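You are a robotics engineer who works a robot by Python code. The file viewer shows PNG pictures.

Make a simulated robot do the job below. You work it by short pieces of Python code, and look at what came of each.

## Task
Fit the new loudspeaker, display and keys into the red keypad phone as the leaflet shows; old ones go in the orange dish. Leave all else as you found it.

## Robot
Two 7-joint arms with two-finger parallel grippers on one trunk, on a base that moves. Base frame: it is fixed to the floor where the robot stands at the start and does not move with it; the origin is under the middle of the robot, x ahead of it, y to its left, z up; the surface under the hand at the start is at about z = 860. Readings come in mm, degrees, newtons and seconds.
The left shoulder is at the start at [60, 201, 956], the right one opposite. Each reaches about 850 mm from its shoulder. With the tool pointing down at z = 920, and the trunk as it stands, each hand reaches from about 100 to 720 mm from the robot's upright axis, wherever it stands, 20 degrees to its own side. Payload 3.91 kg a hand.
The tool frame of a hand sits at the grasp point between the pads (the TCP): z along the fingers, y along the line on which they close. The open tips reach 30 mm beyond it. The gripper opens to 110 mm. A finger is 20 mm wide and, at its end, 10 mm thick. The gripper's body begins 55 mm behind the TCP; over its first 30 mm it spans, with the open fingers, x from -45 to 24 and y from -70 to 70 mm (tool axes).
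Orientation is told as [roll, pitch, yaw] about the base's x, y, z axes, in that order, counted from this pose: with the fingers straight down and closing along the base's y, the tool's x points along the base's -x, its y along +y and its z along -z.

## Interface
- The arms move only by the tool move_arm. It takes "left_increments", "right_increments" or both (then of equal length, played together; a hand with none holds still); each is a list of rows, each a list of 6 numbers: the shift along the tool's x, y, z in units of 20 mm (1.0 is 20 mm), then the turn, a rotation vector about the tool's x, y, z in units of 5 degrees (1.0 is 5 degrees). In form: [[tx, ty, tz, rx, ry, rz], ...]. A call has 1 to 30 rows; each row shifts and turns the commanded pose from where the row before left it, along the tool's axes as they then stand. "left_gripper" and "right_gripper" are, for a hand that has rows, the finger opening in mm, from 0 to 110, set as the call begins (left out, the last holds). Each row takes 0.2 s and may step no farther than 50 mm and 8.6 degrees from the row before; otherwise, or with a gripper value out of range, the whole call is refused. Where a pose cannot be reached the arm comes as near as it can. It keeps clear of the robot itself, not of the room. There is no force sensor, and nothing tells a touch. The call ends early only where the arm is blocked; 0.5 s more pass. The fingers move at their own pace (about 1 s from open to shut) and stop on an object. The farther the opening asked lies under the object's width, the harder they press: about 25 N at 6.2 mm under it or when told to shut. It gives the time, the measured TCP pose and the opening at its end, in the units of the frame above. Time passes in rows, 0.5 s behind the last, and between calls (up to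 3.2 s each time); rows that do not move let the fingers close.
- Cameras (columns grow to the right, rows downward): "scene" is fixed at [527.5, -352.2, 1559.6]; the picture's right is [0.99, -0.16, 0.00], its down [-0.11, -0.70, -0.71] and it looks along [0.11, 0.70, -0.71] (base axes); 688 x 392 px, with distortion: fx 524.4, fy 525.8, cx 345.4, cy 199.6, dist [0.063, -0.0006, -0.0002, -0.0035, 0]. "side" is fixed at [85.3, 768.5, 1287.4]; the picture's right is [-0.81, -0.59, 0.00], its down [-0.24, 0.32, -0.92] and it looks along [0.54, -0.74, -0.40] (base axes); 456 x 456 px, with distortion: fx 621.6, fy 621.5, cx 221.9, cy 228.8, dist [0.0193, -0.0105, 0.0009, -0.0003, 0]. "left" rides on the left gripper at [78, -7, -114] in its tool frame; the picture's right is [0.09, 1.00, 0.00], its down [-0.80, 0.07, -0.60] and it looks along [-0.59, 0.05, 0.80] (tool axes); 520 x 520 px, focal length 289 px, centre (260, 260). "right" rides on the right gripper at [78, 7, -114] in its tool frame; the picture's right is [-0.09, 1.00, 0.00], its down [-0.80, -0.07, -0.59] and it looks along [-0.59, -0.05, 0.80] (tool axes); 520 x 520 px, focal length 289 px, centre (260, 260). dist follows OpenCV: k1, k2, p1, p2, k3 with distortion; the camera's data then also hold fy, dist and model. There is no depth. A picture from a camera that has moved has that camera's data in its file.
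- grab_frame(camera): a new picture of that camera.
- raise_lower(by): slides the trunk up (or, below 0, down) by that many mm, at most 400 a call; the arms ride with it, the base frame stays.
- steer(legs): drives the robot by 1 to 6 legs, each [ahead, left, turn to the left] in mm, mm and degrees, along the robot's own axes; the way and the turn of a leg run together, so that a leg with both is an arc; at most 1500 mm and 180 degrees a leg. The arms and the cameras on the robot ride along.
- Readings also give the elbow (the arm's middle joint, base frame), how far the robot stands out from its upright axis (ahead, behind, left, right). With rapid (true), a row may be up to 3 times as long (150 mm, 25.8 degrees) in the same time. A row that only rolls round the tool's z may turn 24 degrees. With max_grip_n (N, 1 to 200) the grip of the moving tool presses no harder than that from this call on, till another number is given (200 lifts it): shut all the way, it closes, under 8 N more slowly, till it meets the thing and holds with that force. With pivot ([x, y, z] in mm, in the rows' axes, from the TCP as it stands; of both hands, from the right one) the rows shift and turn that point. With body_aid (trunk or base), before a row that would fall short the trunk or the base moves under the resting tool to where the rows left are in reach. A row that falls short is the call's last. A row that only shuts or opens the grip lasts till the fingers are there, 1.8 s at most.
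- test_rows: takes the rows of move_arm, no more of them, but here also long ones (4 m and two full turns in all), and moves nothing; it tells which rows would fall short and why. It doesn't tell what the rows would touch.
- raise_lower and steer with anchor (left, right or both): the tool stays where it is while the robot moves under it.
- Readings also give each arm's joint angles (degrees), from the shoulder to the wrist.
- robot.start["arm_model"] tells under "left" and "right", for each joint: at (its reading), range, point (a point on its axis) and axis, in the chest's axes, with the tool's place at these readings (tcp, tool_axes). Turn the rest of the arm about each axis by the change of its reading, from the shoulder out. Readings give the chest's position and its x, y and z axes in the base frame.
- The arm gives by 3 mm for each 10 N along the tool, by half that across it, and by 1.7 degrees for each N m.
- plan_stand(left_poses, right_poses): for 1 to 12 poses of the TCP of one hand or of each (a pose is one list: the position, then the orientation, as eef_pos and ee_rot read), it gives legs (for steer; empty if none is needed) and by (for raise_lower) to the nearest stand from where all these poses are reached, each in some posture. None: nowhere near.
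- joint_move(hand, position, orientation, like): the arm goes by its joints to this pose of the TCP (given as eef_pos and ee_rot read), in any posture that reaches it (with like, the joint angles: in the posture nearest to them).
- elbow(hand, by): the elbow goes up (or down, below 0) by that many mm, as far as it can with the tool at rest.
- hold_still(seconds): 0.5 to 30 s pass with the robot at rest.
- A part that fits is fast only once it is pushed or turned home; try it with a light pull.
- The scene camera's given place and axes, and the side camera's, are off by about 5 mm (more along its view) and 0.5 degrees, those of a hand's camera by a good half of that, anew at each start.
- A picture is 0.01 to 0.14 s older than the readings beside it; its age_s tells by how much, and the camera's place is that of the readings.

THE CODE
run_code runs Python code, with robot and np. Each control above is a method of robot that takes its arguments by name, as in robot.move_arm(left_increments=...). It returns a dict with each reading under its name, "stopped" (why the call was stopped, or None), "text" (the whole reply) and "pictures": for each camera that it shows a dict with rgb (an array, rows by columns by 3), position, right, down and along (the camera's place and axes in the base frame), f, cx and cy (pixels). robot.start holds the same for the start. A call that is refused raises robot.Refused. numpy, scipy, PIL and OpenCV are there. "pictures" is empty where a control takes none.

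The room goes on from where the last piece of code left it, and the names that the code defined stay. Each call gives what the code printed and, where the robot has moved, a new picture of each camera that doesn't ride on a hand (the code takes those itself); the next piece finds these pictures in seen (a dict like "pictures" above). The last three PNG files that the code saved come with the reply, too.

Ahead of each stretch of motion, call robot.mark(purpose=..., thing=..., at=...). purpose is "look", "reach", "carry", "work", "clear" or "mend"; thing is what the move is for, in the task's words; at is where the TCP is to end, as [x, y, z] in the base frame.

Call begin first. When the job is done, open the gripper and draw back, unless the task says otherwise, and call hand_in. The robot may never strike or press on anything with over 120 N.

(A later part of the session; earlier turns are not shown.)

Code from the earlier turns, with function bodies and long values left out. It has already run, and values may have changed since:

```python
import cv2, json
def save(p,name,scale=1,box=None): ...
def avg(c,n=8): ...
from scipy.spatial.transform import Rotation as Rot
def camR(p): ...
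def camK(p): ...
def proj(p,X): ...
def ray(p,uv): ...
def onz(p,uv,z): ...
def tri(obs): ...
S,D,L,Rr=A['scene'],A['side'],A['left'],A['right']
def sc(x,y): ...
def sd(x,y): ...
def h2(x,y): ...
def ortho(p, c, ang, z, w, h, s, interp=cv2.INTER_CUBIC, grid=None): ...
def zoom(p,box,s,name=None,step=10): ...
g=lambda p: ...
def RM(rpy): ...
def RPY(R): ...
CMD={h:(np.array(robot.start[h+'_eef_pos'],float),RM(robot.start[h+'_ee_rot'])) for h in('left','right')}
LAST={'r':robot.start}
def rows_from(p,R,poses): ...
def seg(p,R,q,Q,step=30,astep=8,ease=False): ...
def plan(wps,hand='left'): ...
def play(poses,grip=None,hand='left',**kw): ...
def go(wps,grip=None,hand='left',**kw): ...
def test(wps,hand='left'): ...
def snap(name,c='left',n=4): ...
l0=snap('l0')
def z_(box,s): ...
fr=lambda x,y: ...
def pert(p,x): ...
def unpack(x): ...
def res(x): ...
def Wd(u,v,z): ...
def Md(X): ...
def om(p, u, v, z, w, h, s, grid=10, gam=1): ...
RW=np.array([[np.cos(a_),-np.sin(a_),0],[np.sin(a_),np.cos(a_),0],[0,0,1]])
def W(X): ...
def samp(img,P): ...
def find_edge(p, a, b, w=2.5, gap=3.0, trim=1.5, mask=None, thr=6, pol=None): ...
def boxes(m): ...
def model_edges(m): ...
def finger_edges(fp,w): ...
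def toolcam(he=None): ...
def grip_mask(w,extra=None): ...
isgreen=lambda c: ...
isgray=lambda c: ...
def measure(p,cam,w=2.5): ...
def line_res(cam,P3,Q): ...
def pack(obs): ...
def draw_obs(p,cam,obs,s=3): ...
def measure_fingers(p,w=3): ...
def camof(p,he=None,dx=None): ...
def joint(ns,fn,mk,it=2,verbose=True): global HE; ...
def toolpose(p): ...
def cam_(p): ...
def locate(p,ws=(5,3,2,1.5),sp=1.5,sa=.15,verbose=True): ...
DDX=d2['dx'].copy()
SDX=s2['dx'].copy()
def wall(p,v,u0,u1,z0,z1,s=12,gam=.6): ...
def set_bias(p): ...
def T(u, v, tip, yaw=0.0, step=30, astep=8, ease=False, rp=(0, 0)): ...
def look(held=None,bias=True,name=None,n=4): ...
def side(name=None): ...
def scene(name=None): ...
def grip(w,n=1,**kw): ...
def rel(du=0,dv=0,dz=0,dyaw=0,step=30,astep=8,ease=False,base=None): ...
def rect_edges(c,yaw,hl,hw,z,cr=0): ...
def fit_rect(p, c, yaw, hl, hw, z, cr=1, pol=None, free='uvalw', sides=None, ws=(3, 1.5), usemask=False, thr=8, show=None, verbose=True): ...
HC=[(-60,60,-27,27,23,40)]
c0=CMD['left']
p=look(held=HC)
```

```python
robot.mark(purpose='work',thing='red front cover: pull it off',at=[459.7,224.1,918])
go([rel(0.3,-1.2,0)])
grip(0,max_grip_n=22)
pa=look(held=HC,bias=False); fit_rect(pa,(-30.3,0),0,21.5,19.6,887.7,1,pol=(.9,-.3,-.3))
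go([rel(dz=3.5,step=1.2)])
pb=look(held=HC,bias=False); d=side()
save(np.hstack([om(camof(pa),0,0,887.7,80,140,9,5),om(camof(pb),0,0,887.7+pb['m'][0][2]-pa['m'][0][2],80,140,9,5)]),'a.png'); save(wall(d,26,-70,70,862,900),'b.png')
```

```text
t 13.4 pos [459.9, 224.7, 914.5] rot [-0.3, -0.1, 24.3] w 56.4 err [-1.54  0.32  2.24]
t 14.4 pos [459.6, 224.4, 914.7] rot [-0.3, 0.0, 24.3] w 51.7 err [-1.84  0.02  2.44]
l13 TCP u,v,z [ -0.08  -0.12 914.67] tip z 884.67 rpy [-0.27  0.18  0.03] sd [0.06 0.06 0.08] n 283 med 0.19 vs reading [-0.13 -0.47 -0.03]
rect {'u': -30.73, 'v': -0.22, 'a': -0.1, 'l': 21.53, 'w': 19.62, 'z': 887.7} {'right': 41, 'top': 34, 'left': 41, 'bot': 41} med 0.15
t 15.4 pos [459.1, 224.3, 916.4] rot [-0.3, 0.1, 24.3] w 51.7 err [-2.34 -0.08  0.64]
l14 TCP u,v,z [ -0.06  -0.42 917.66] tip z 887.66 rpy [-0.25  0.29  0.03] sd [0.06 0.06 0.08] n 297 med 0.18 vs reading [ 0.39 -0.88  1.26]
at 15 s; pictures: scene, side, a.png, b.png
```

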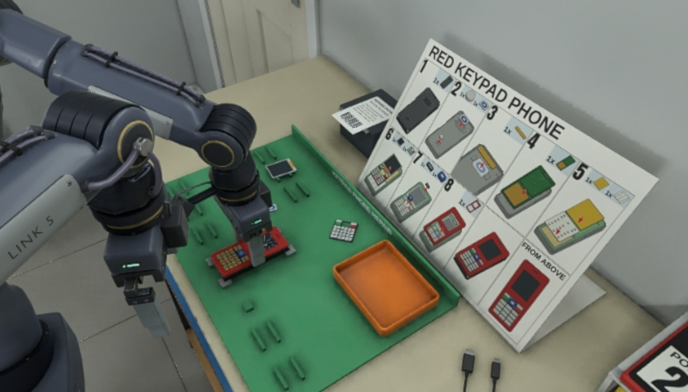

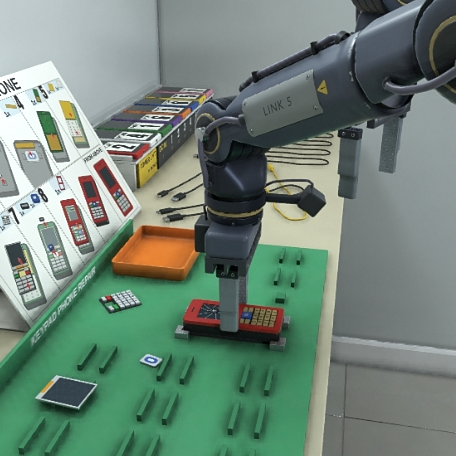

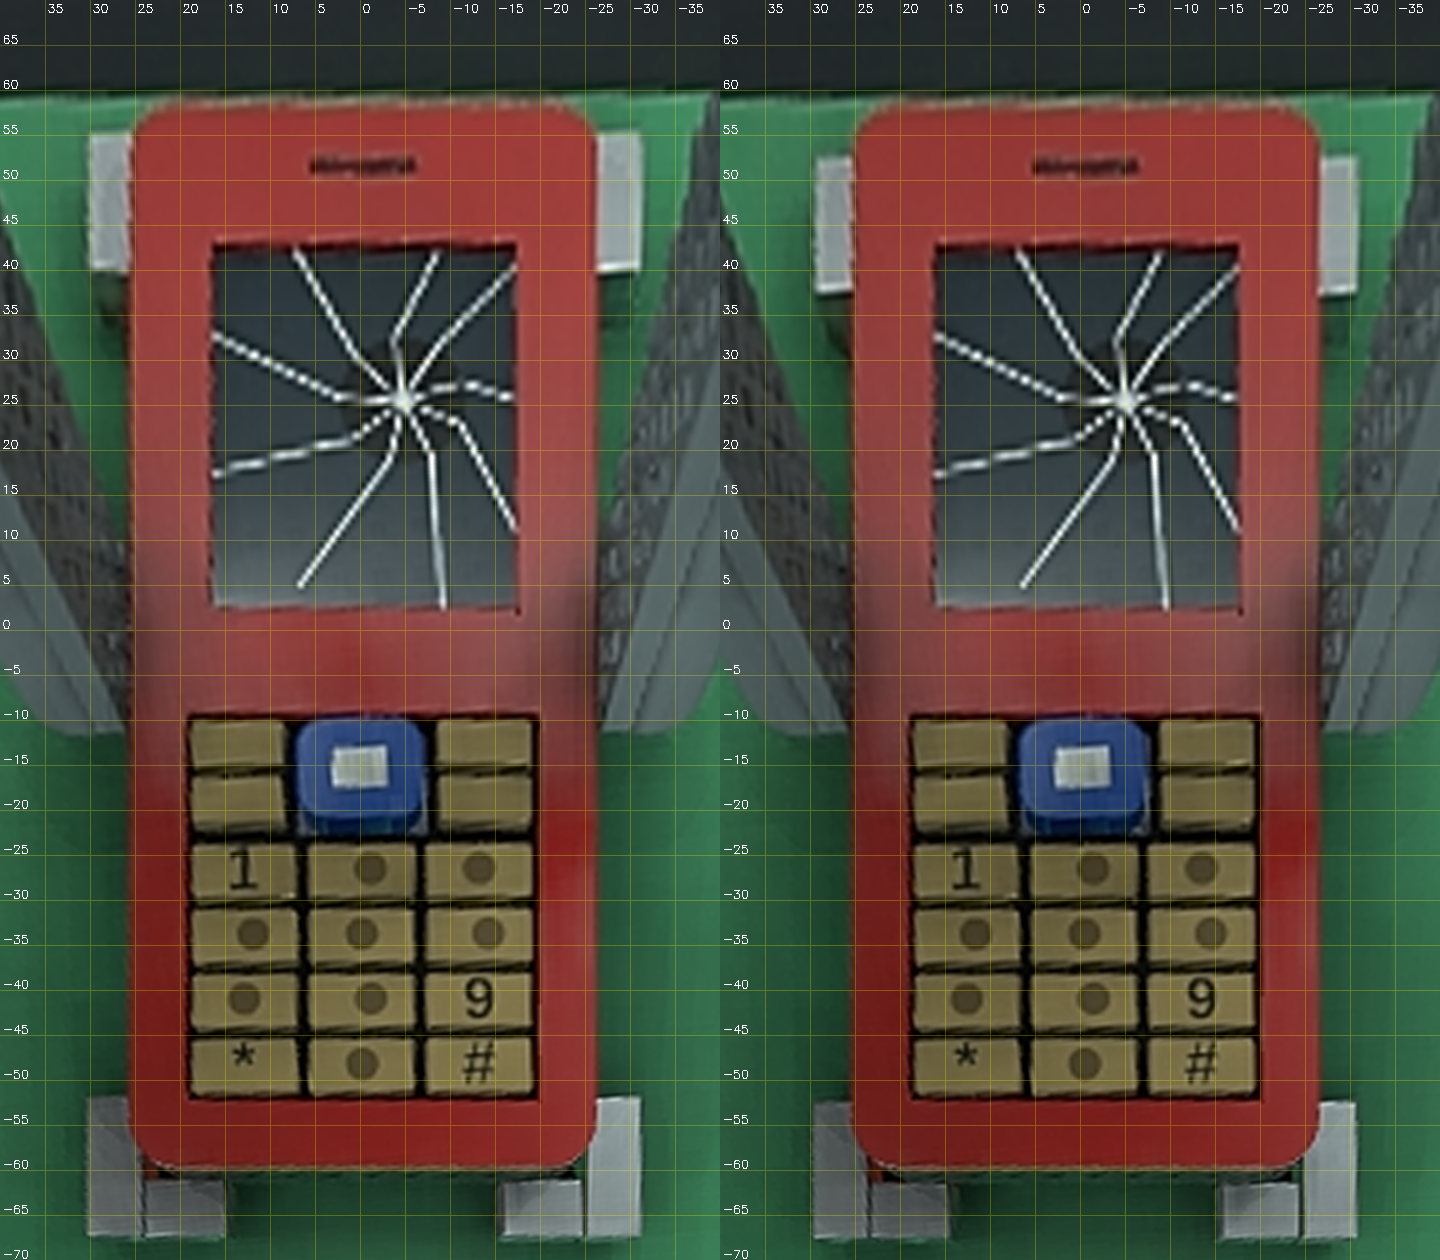

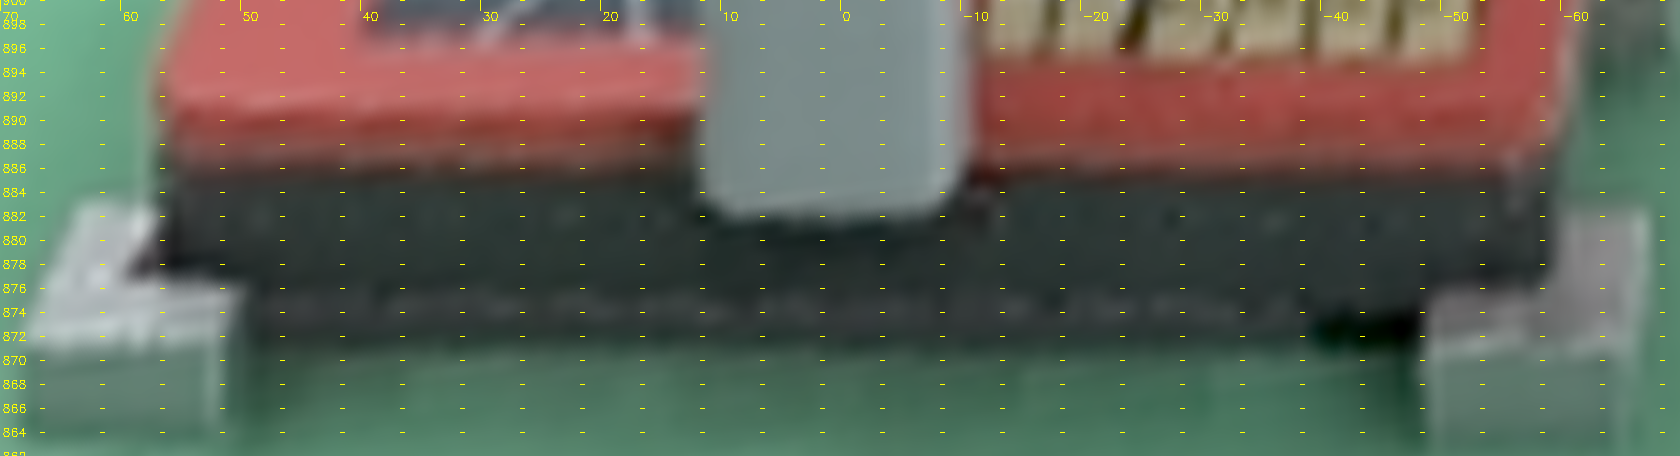

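```python
def boxpts(b): return np.array([[x,y,z] for x in b[0:2] for y in b[2:4] for z in b[4:6]],float)
ED=[(0,1),(2,3),(4,5),(6,7),(0,2),(1,3),(4,6),(5,7),(0,4),(1,5),(2,6),(3,7)]
def hand_boxes(hand,w):
    sg=-1 if hand=='left' else 1
    Rc=np.array([[-sg*.088,.996,0],[-.801,-sg*.07,-.594],[-.592,-sg*.053,.804]])
    B=[boxpts((-45,24,-70,70,-85,-55)),boxpts((-45,24,-70,70,-115,-85)),boxpts((-48,48,-48,48,-200,-115)),boxpts((-68,-45,-25,25,-125,-70))]
    B.append(np.array([78,sg*7,-114])+boxpts((-22,22,-22,22,-25,2))@Rc)
    for s in(-1,1): B+= [boxpts((-10,10,s*w/2,s*(w/2+11),0,30)),boxpts((-11,11,s*w/2,s*(w/2+17),-55,0))]
    return B
def overlay(p,cam,items,box,s):
    im=zoom(g(p),box,s,step=20)
    for hand,(q,R),w in items:
        for P_ in hand_boxes(hand,w):
            uv=(proj(cam,q+P_@R.T)+.5-np.array(box[:2]))*s
            for a,b in ED: cv2.line(im,tuple(np.int32(uv[a])),tuple(np.int32(uv[b])),(255,255,0),1)
    return im
Dc=pert(D,DDX); Sc=pert(S,SDX)
save(overlay(D,Dc,[('left',toolpose(l0),110)],(130,60,390,390),4),'a.png')
save(overlay(d,Dc,[('left',pb['tool'],52)],(160,130,360,350),6),'b.png')
s=scene(); save(overlay(s,Sc,[('left',pb['tool'],52),('right',CMD['right'],110)],(60,100,300,350),5),'c.png')
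```

```text
at 15 s; pictures: a.png, b.png, c.png
```

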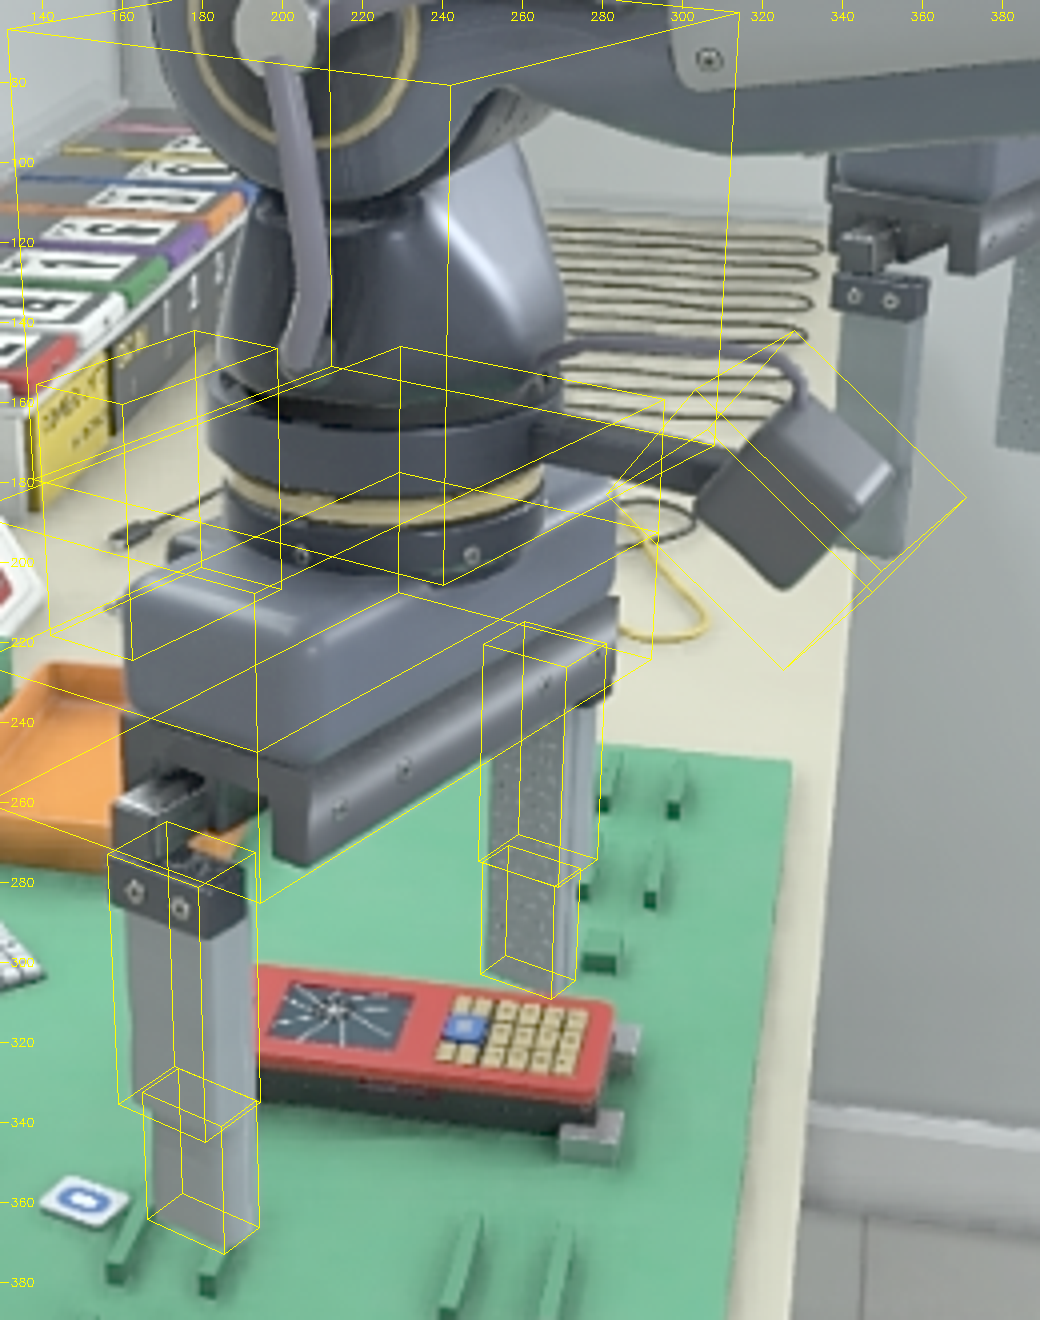

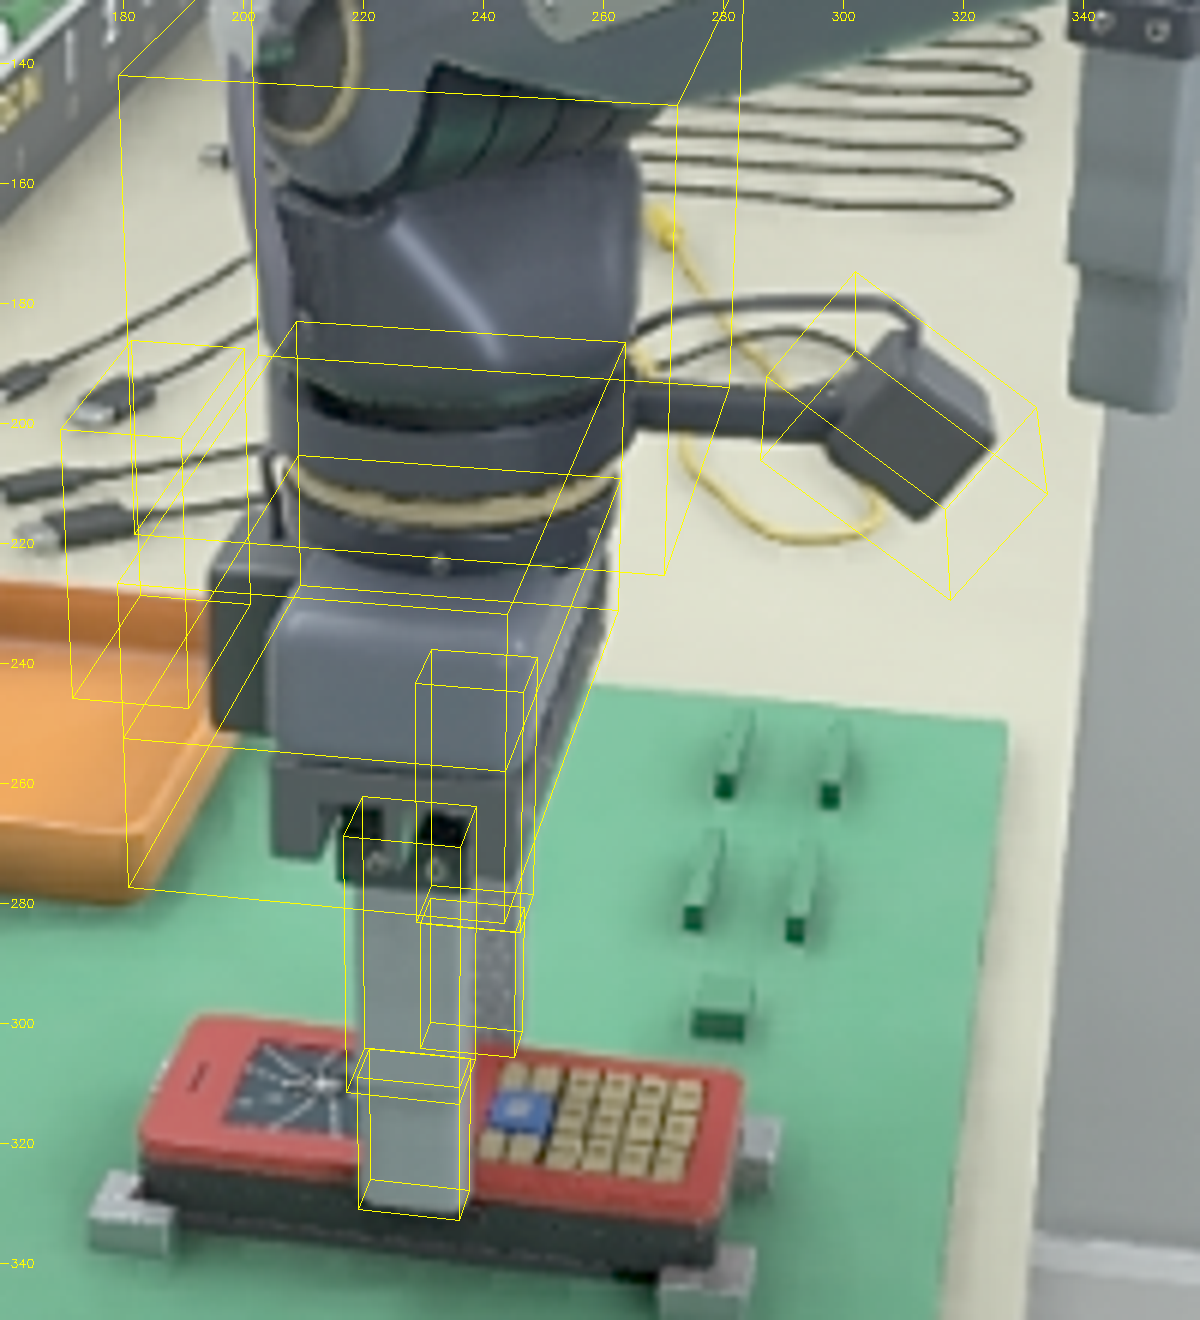

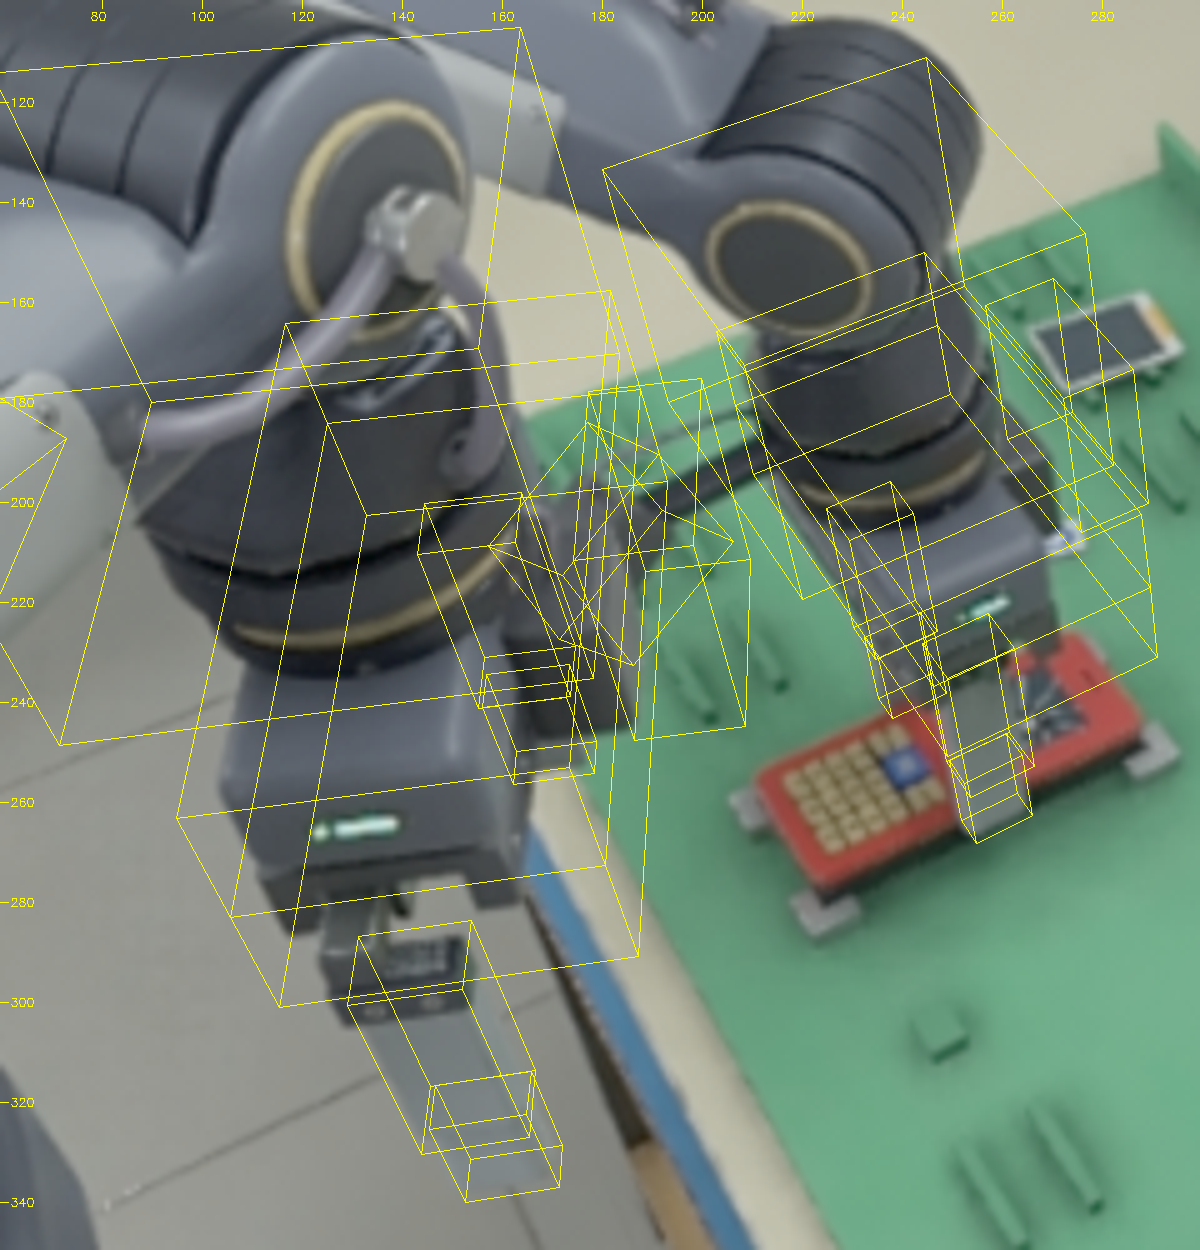

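```python
from scipy.optimize import minimize
def hand_boxes(hand,w):
    sg=-1 if hand=='left' else 1
    Rc=np.array([[-sg*.088,.996,0],[-.801,-sg*.07,-.594],[-.592,-sg*.053,.804]])
    B=[boxpts((-24,24,-58,58,-104,-55)),boxpts((-36,36,-36,36,-250,-104)),boxpts((-45,-24,-20,20,-106,-66)),boxpts((30,80,-12,12,-130,-116))]
    B.append(np.array([78,sg*7,-114])+boxpts((-22,22,-13,13,-22,1))@Rc)
    for s in(-1,1): B+= [boxpts((-10,10,s*w/2,s*(w/2+11),0,30)),boxpts((-11,11,s*w/2,s*(w/2+16),-55,0))]
    return B
def bdist(P,Q):
    ax=lambda P:(P[0],np.array([P[4]-P[0],P[2]-P[0],P[1]-P[0]]).T)
    (p0,A_),(q0,B_)=ax(P),ax(Q)
    from scipy.optimize import lsq_linear
    return np.sqrt(2*lsq_linear(np.hstack([A_,-B_]),q0-p0,bounds=(0,1),method='bvls').cost)
def rpose(u,v,z,az,el):
    # right hand pointing along azimuth az (phone frame), el below level, camera up; (u,v,z) = middle of the tips' lower edge
    a,e=np.radians([az,el]); zt=np.array([np.cos(a)*np.cos(e),np.sin(a)*np.cos(e),-np.sin(e)]); xt=np.array([np.cos(a)*np.sin(e),np.sin(a)*np.sin(e),np.cos(e)])
    R=RW@np.array([xt,np.cross(zt,xt),zt]).T
    return W([u,v,z])-R@np.array([-10,0,30]),R
print('dish',[Md(onz(pert(S,SDX),uv,890)) for uv in (sc(922,795),sc(1180,650),sc(1440,930),sc(1165,1110))])
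dish=W(boxpts((85,195,-205,-65,868,893)))
for lu in(0,-10):
  LB=[W([lu,0,914.7])+P_@(RW@RM([0,0,0])).T for P_ in hand_boxes('left',52)]
  for (u,v,az,el) in[(29,5,90,30),(29,5,90,38),(29,5,100,35),(27,5,105,35),(27,5,105,42),(27,5,80,35)]:
    q,R=rpose(u,v,886.4,az,el); RB=[q+P_@R.T for P_ in hand_boxes('right',0)]
    dd=np.array([[bdist(a,b) for b in RB] for a in LB]); i=np.unravel_index(dd.argmin(),dd.shape)
    print(lu,(u,v,az,el),'min %.1f'%dd.min(),i,'upper %.1f'%dd[:5].min(),'dish %.1f'%min(bdist(dish,b) for b in RB),'low',min(b[:,2].min() for b in RB[:5]).round(1))
for (u,v,az,el) in[(29,5,90,35),(27,5,105,38)]:
    q,R=rpose(u,v,886.4,az,el); print(RPY(R),q)
    print(robot.test_rows(right_increments=rows_from(*CMD['right'],[(q-R[:,2]*70+[0,0,40],R),(q+[0,0,10],R),(q,R)]))['text'])
```

```text
dish [array([  93.83, -109.94,  890.  ]), array([ 198.73, -106.6 ,  890.  ]), array([ 197.99, -240.75,  890.  ]), array([  91.5 , -244.37,  890.  ])]
0 (29, 5, 90, 30) min 2.0 (np.int64(6), np.int64(6)) upper 6.6 dish 23.8 low 904.1
0 (29, 5, 90, 38) min 0.0 (np.int64(6), np.int64(0)) upper 0.0 dish 34.7 low 917.9
0 (29, 5, 100, 35) min 0.0 (np.int64(0), np.int64(0)) upper 0.0 dish 27.5 low 912.8
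0 (27, 5, 105, 35) min 0.0 (np.int64(0), np.int64(0)) upper 0.0 dish 23.8 low 912.8
0 (27, 5, 105, 42) min 0.0 (np.int64(6), np.int64(0)) upper 0.0 dish 34.6 low 924.6
0 (27, 5, 80, 35) min 0.0 (np.int64(6), np.int64(0)) upper 0.0 dish 33.9 low 912.8
-10 (29, 5, 90, 30) min 6.6 (np.int64(0), np.int64(0)) upper 6.6 dish 23.8 low 904.1
-10 (29, 5, 90, 38) min 0.0 (np.int64(6), np.int64(0)) upper 0.0 dish 34.7 low 917.9
-10 (29, 5, 100, 35) min 0.1 (np.int64(0), np.int64(0)) upper 0.1 dish 27.5 low 912.8
-10 (27, 5, 105, 35) min 1.3 (np.int64(0), np.int64(0)) upper 1.3 dish 23.8 low 912.8
-10 (27, 5, 105, 42) min 0.0 (np.int64(1), np.int64(4)) upper 0.0 dish 34.6 low 924.6
-10 (27, 5, 80, 35) min 0.0 (np.int64(0), np.int64(0)) upper 0.0 dish 33.9 low 912.8
[  0.    55.   -66.05] [491.82 223.18 911.8 ]
every row is in reach
[ -0.    52.   -51.05] [493.34 225.99 912.75]
every row is in reach
at 15 s; pictures: scene, side
```

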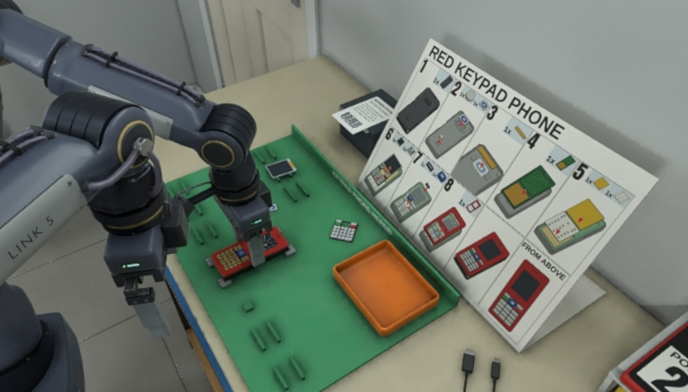

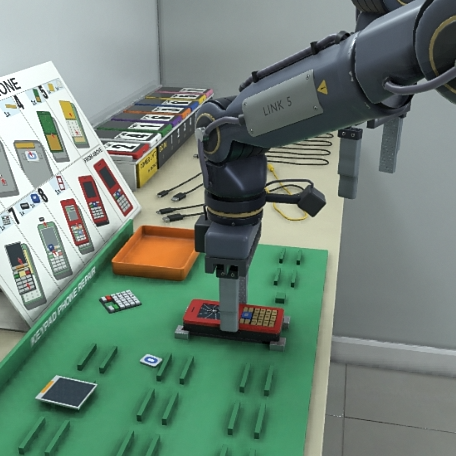

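```python
dish=W(boxpts((90,200,-246,-105,868,893)))
for lu in(0,-10):
  LB=[W([lu,0,914.7])+P_@(RW@RM([0,0,0])).T for P_ in hand_boxes('left',52)]
  for (u,v,az,el) in[(29,5,90,24),(29,5,97,24),(28,6,100,26),(27,5,105,26),(26,5,110,26),(26,5,110,30),(25,5,120,30)]:
    q,R=rpose(u,v,886.4,az,el); RB=[q+P_@R.T for P_ in hand_boxes('right',0)]
    dd=np.array([[bdist(a,b) for b in RB] for a in LB]); i=np.unravel_index(dd.argmin(),dd.shape)
    print(lu,(u,v,az,el),'min %.1f'%dd.min(),[int(k) for k in i],'upper %.1f'%dd[:5].min(),'dish %.1f'%min(bdist(dish,b) for b in RB),'low',min(b[:,2].min() for b in RB[:5]).round(1))
for (u,v,az,el) in[(28,6,100,25),(27,5,105,26)]:
    q,R=rpose(u,v,886.4,az,el); print(RPY(R),q,q-R[:,2]*205)
    print(robot.test_rows(right_increments=rows_from(*CMD['right'],[(q-R[:,2]*70+[0,0,40],R),(q+[0,0,10],R),(q,R)]))['text'])
```

```text
0 (29, 5, 90, 24) min 2.0 [6, 6] upper 16.5 dish 24.9 low 893.5
0 (29, 5, 97, 24) min 5.6 [6, 6] upper 16.9 dish 25.8 low 893.5
0 (28, 6, 100, 26) min 6.3 [6, 6] upper 13.5 dish 24.7 low 897.0
0 (27, 5, 105, 26) min 7.5 [6, 6] upper 14.5 dish 17.8 low 897.0
0 (26, 5, 110, 26) min 8.7 [6, 6] upper 15.2 dish 14.2 low 897.0
0 (26, 5, 110, 30) min 8.7 [6, 6] upper 8.9 dish 22.1 low 904.1
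0 (25, 5, 120, 30) min 11.1 [0, 0] upper 11.1 dish 23.2 low 904.1
-10 (29, 5, 90, 24) min 12.0 [6, 6] upper 16.5 dish 24.9 low 893.5
-10 (29, 5, 97, 24) min 15.6 [6, 6] upper 17.4 dish 25.8 low 893.5
-10 (28, 6, 100, 26) min 14.3 [0, 0] upper 14.3 dish 24.7 low 897.0
-10 (27, 5, 105, 26) min 15.7 [0, 0] upper 15.7 dish 17.8 low 897.0
-10 (26, 5, 110, 26) min 16.7 [0, 0] upper 16.7 dish 14.2 low 897.0
-10 (26, 5, 110, 30) min 10.6 [0, 0] upper 10.6 dish 22.1 low 904.1
-10 (25, 5, 120, 30) min 13.6 [0, 0] upper 13.6 dish 23.2 low 904.1
[  0.    65.   -56.05] [495.68 221.86 908.14] [599.44  67.74 994.78]
every row is in reach
[ -0.    64.   -51.05] [496.54 222.03 908.54] [612.37  78.74 998.41]
every row is in reach
at 15 s; pictures: scene, side
```

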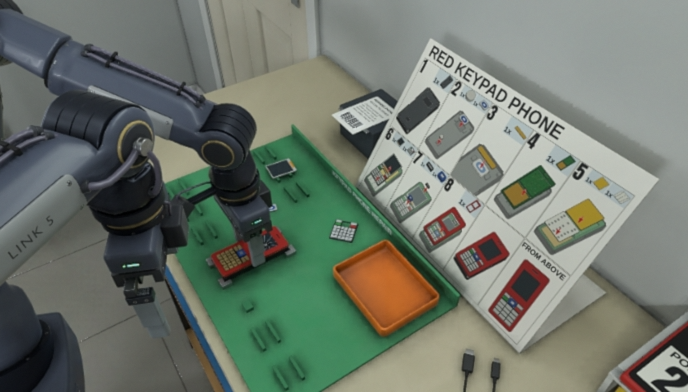

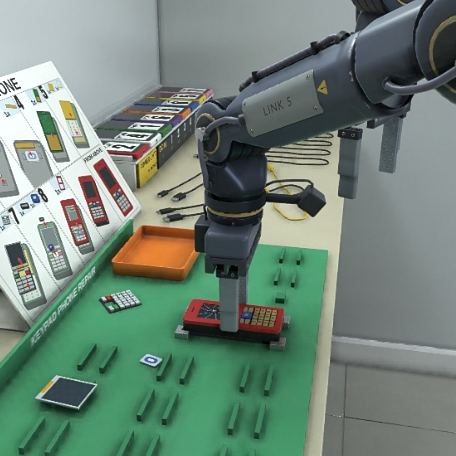

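```python
from scipy.spatial.transform import Slerp
def bez(pts,Ra,Rb,n,rot_end=1.,rot_start=0.,ease=True):
    pts=np.array(pts,float); sl=Slerp([0,1],Rot.from_matrix([Ra,Rb])); out=[]
    for i in range(1,n+1):
        t=i/n
        if ease: t=.35*t+.65*(3*t*t-2*t**3)
        P_=pts.copy()
        while len(P_)>1: P_=P_[:-1]*(1-t)+P_[1:]*t
        out.append((P_[0],sl(np.clip((t-rot_start)/(rot_end-rot_start),0,1)).as_matrix()))
    return out
def play2(lp,rp,lg=None,rg=None,**kw):
    n=max(len(lp),len(rp)); lp=lp+[lp[-1] if lp else CMD['left']]*(n-len(lp)); rp=rp+[rp[-1] if rp else CMD['right']]*(n-len(rp))
    a=dict(left_increments=rows_from(*CMD['left'],lp),right_increments=rows_from(*CMD['right'],rp))
    if lg is not None: a['left_gripper']=float(lg)
    if rg is not None: a['right_gripper']=float(rg)
    r=robot.move_arm(**a,**kw); CMD['left']=lp[-1]; CMD['right']=rp[-1]; LAST['r']=r
    if r['stopped']: print('STOPPED',r['stopped'],r['text'])
    for h in('left','right'): print(h,'t',r['time_s'],r[h+'_eef_pos'],r[h+'_ee_rot'],r[h+'_gripper_width'],'err',np.array(r[h+'_eef_pos'])-CMD[h][0])
    return r
qP,RP=rpose(27,6,886.4,103,27)
pre=qP-RP[:,2]*35+[0,0,10]
p0,R0r=CMD['right']
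path=bez([p0,[480,20,1040],pre-RP[:,2]*90+[0,0,10],pre],R0r,RP,16,rot_end=.92)
LB=[pb['tool'][0]+P_@pb['tool'][1].T for P_ in hand_boxes('left',52)]
for i,(q,R) in enumerate(path):
    RB=[q+P_@R.T for P_ in hand_boxes('right',max(0,110-22*i))]
    print(i,q,'L %.0f'%min(bdist(a,b) for a in LB for b in RB),'dish %.0f'%min(bdist(dish,b) for b in RB),'low %.0f'%min(b[:,2].min() for b in RB))
rw=np.array(rows_from(p0,R0r,path)); print(np.linalg.norm(rw[:,:3],axis=1).max()*20,np.linalg.norm(rw[:,3:],axis=1).max()*5)
print(robot.test_rows(right_increments=rw.tolist())['text'])
```

```text
0 [ 382.12   54.05 1057.25] L 35 dish 239 low 1026
1 [ 395.43   51.21 1054.38] L 47 dish 229 low 1022
2 [ 411.81   49.73 1050.25] L 63 dish 218 low 1017
3 [ 430.21   50.77 1044.7 ] L 74 dish 206 low 1011
4 [ 449.53   55.16 1037.68] L 72 dish 191 low 1004
5 [ 468.61   63.25 1029.25] L 78 dish 175 low 997
6 [ 486.34   74.89 1019.55] L 65 dish 153 low 987
7 [ 501.69   89.5  1008.86] L 54 dish 132 low 977
8 [513.87 106.18 997.51] L 42 dish 112 low 967
9 [522.36 123.82 985.92] L 28 dish 95 low 957
10 [527.02 141.28 974.53] L 16 dish 83 low 947
11 [528.09 157.53 963.78] L 16 dish 72 low 938
12 [526.22 171.74 954.07] L 11 dish 56 low 930
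13 [522.42 183.38 945.8 ] L 12 dish 44 low 923
14 [517.91 192.12 939.28] L 12 dish 38 low 917
15 [514.02 197.85 934.82] L 11 dish 35 low 912
23.74355119645077 7.223752899704033
every row is in reach
at 15 s; pictures: scene, side
```

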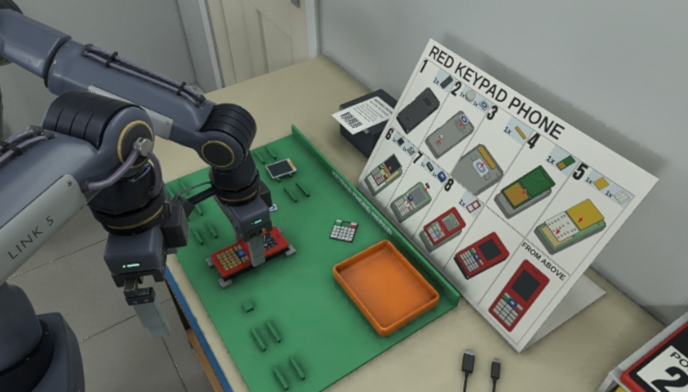

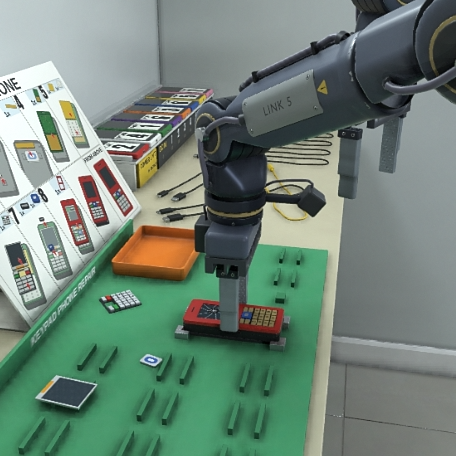

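```python
hz=RP[:,2]*[1,1,0]; hz/=np.linalg.norm(hz)
pre=qP-hz*40+[0,0,13]
path=bez([p0,[480,10,1030],pre-hz*80+[0,0,25],pre],R0r,RP,16,rot_end=.85)
cl=[]
for i,(q,R) in enumerate(path):
    RB=[q+P_@R.T for P_ in hand_boxes('right',max(0,110-22*i))]
    cl.append((min(bdist(a,b) for a in LB for b in RB),min(bdist(dish,b) for b in RB),min(b[:,2].min() for b in RB)))
cl=np.array(cl); print(cl.T.round())
rw=np.array(rows_from(p0,R0r,path)); print(np.linalg.norm(rw[:,3:],axis=1).max()*5)
if cl[:,0].min()>17 and cl[:,1].min()>15:
    robot.mark(purpose='reach',thing='old display: hold the phone down with the right hand',at=[float(x) for x in qP])
    r=play2(plan([rel(dz=-3.0,step=1)]),path,rg=0,max_grip_n=22)
    print(r['text'])
    p=look(held=HC,bias=False); rr_=snap('r1','right')
    save(g(p),'a.png',2.5,(0,0,520,330)); save(g(rr_),'b.png',2.5,(0,0,520,330))
```

```text
[[  35.   48.   65.   78.   79.   84.   71.   60.   50.   41.   37.   29.   18.   14.   13.   12.]
 [ 238.  228.  217.  202.  186.  168.  145.  121.   99.   80.   62.   45.   33.   27.   24.   22.]
 [1025. 1019. 1012. 1003.  993.  983.  971.  958.  946.  935.  925.  918.  911.  906.  902.  899.]]
7.818650197326721
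at 15 s; pictures: none, as the robot has not moved
```

```python
up=[]
for i,(q,R) in enumerate(path):
    RB=[q+P_@R.T for P_ in hand_boxes('right',max(0,110-22*i))]
    up.append(min(bdist(a,b) for a in LB[:5] for b in RB))
print(np.round(up))
if min(up)>20:
    robot.mark(purpose='reach',thing='old display: hold the phone down with the right hand',at=[float(x) for x in qP])
    r=play2(plan([rel(dz=-3.0,step=1)]),path,rg=0,max_grip_n=22)
    print(r['text'])
    p=look(held=HC,bias=False); rr_=snap('r1','right')
    save(g(p),'a.png',2.5,(0,0,520,330)); save(g(rr_),'b.png',2.5,(0,0,520,330))
```

```text
[35. 48. 65. 78. 79. 84. 71. 60. 50. 41. 37. 37. 37. 36. 36. 34.]
left t 19.6 [460.0, 225.6, 913.3] [-0.3, 0.0, 24.3] 51.7 err [-1.44  1.22  0.54]
right t 19.6 [518.5, 191.4, 923.1] [0.3, 62.9, -52.7] 0.0 err [-0.82  0.6   1.17]
time_s: 19.6
left_eef_pos: [460.0, 225.6, 913.3]
left_ee_rot: [-0.3, 0.0, 24.3]
left_gripper_width: 51.7
left_joint angles: [0.0, 21.9, 6.3, 97.2, -24.4, 65.1, 41.4]
left_elbow: [185.9, 311.9, 1251.8]
right_eef_pos: [518.5, 191.4, 923.1]
right_ee_rot: [0.3, 62.9, -52.7]
right_gripper_width: 0.0
right_joint angles: [-16.4, 77.1, 26.8, 35.4, 18.4, 87.1, 82.8]
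right_elbow: [376.8, -137.4, 1057.5]
left joints allow a turn about the tool's z of: [230.0, -140.0]
right joints allow a turn about the tool's z of: [90.0, -270.0]
trunk travel left (down, up): [-400.0, 190.0]
robot x, y, heading: [-2.0, 3.5, -0.2]
stands out: [685.0, 287.0, 378.0, 289.0]
chest position: [2.5, 1.1, 956.2]
chest axes: [[1.0, 0.0, -0.0024], [0.0, 1.0, -0.0008], [0.0024, 0.0008, 1.0]]
l15 TCP u,v,z [  0.35   0.34 914.75] tip z 884.75 rpy [-0.31  0.22 -0.  ] sd [0.06 0.06 0.08] n 293 med 0.19 vs reading [-0.55 -0.95  1.45]
at 20 s; pictures: scene, side, a.png, b.png
```

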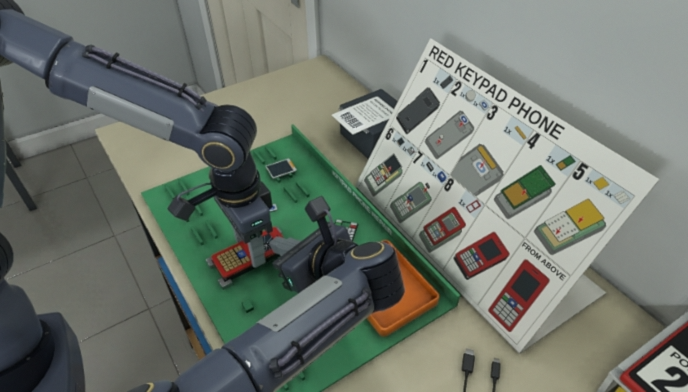

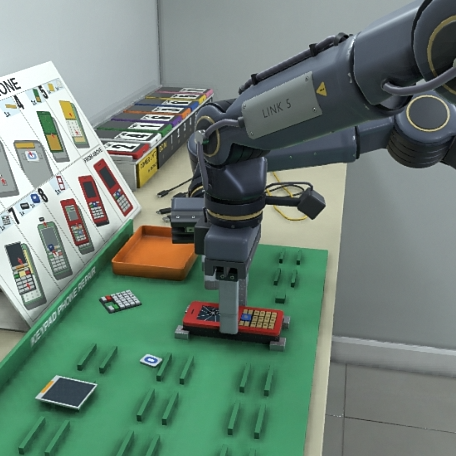

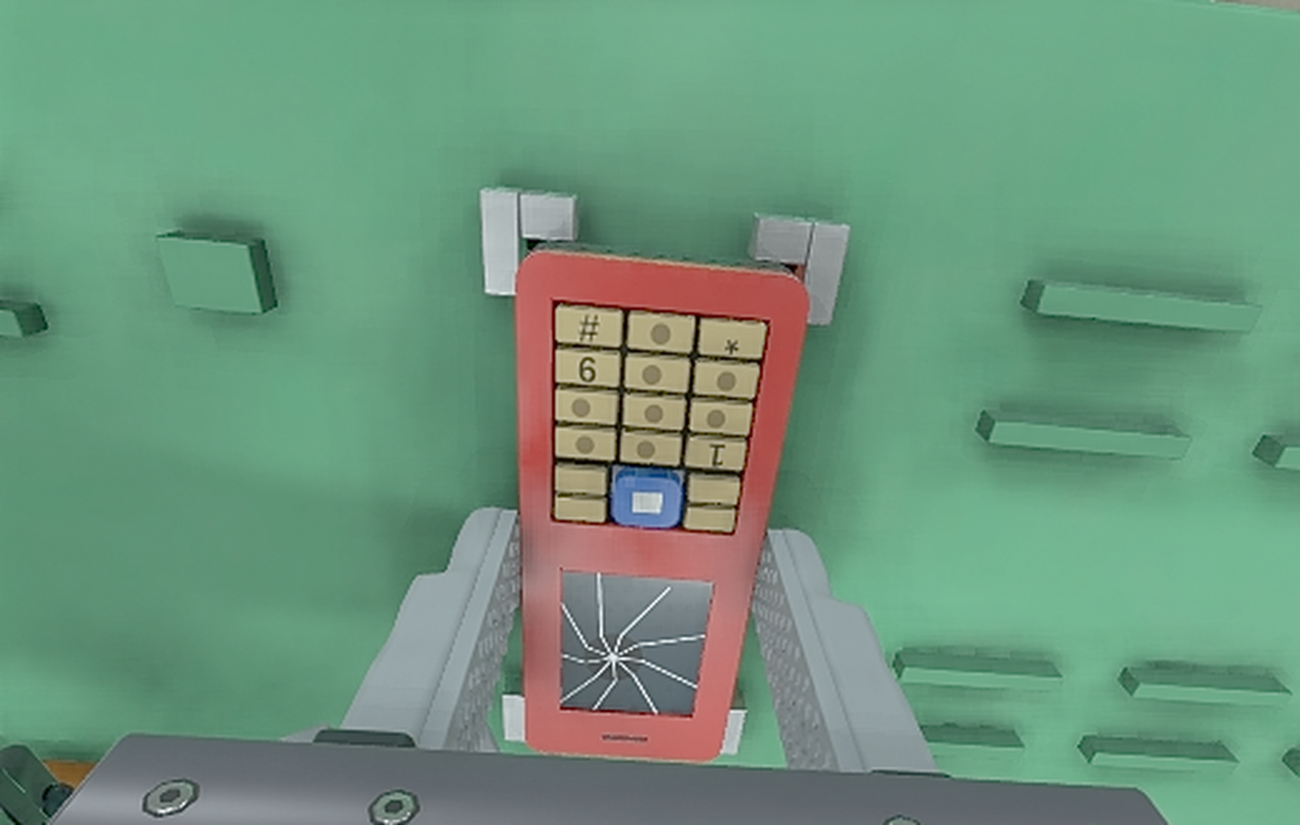

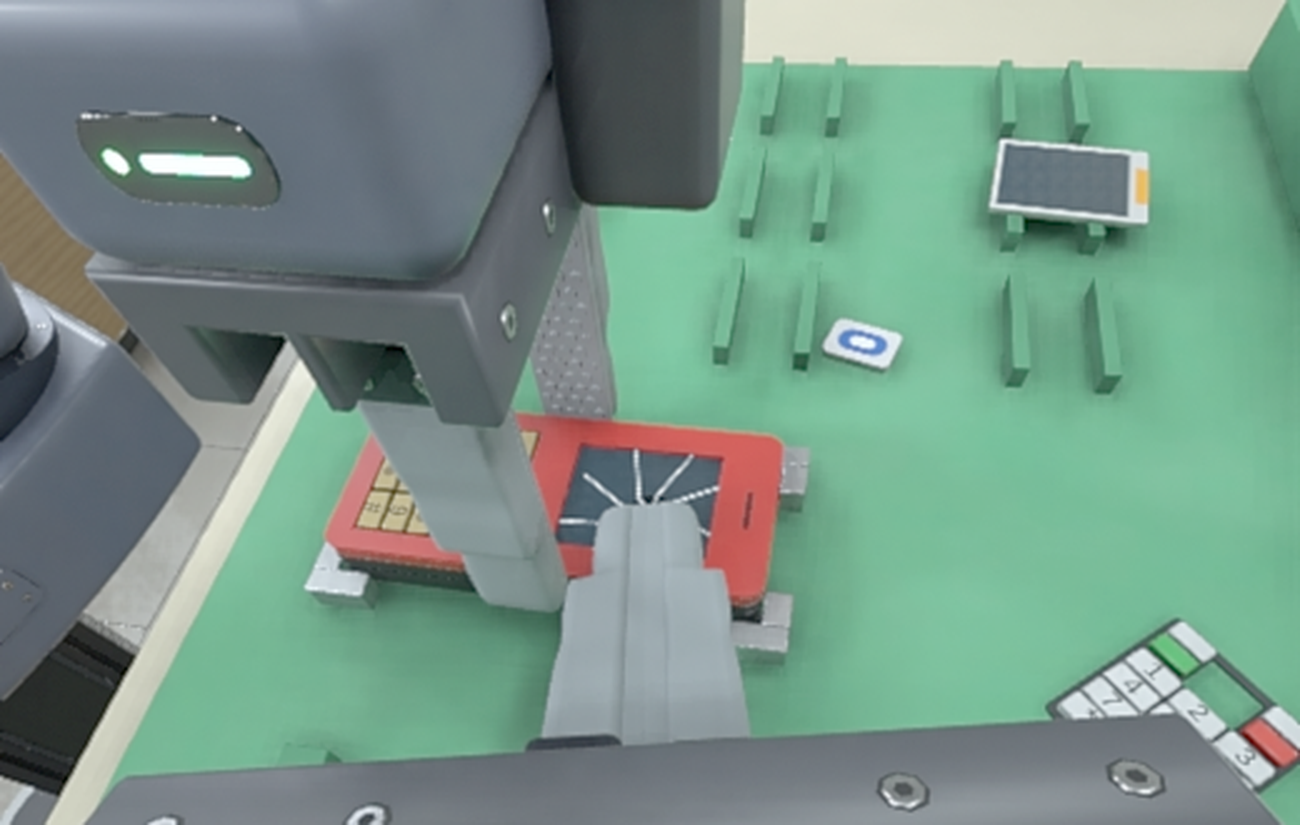

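```python
r=go([(qP+[0,0,9],RP,14),(qP+[0,0,1.5],RP,5)],hand='right')
p=look(held=HC,bias=False); rr_=snap('r2','right'); d=side()
save(g(p),'a.png',4,(130,130,390,320)); save(g(rr_),'b.png',3,(0,0,520,330)); zoom(g(d),(150,250,300,360),9,'c.png')
```

```text
t 20.9 pos [495.9, 221.1, 911.0] rot [0.3, 62.9, -52.7] w 0.0 err [ 0.62 -1.67  0.57]
l16 TCP u,v,z [  0.37   0.38 914.75] tip z 884.75 rpy [-0.3   0.24 -0.01] sd [0.06 0.06 0.08] n 289 med 0.18 vs reading [-0.53 -0.91  1.45]
at 21 s; pictures: scene, side, a.png, b.png, c.png
```

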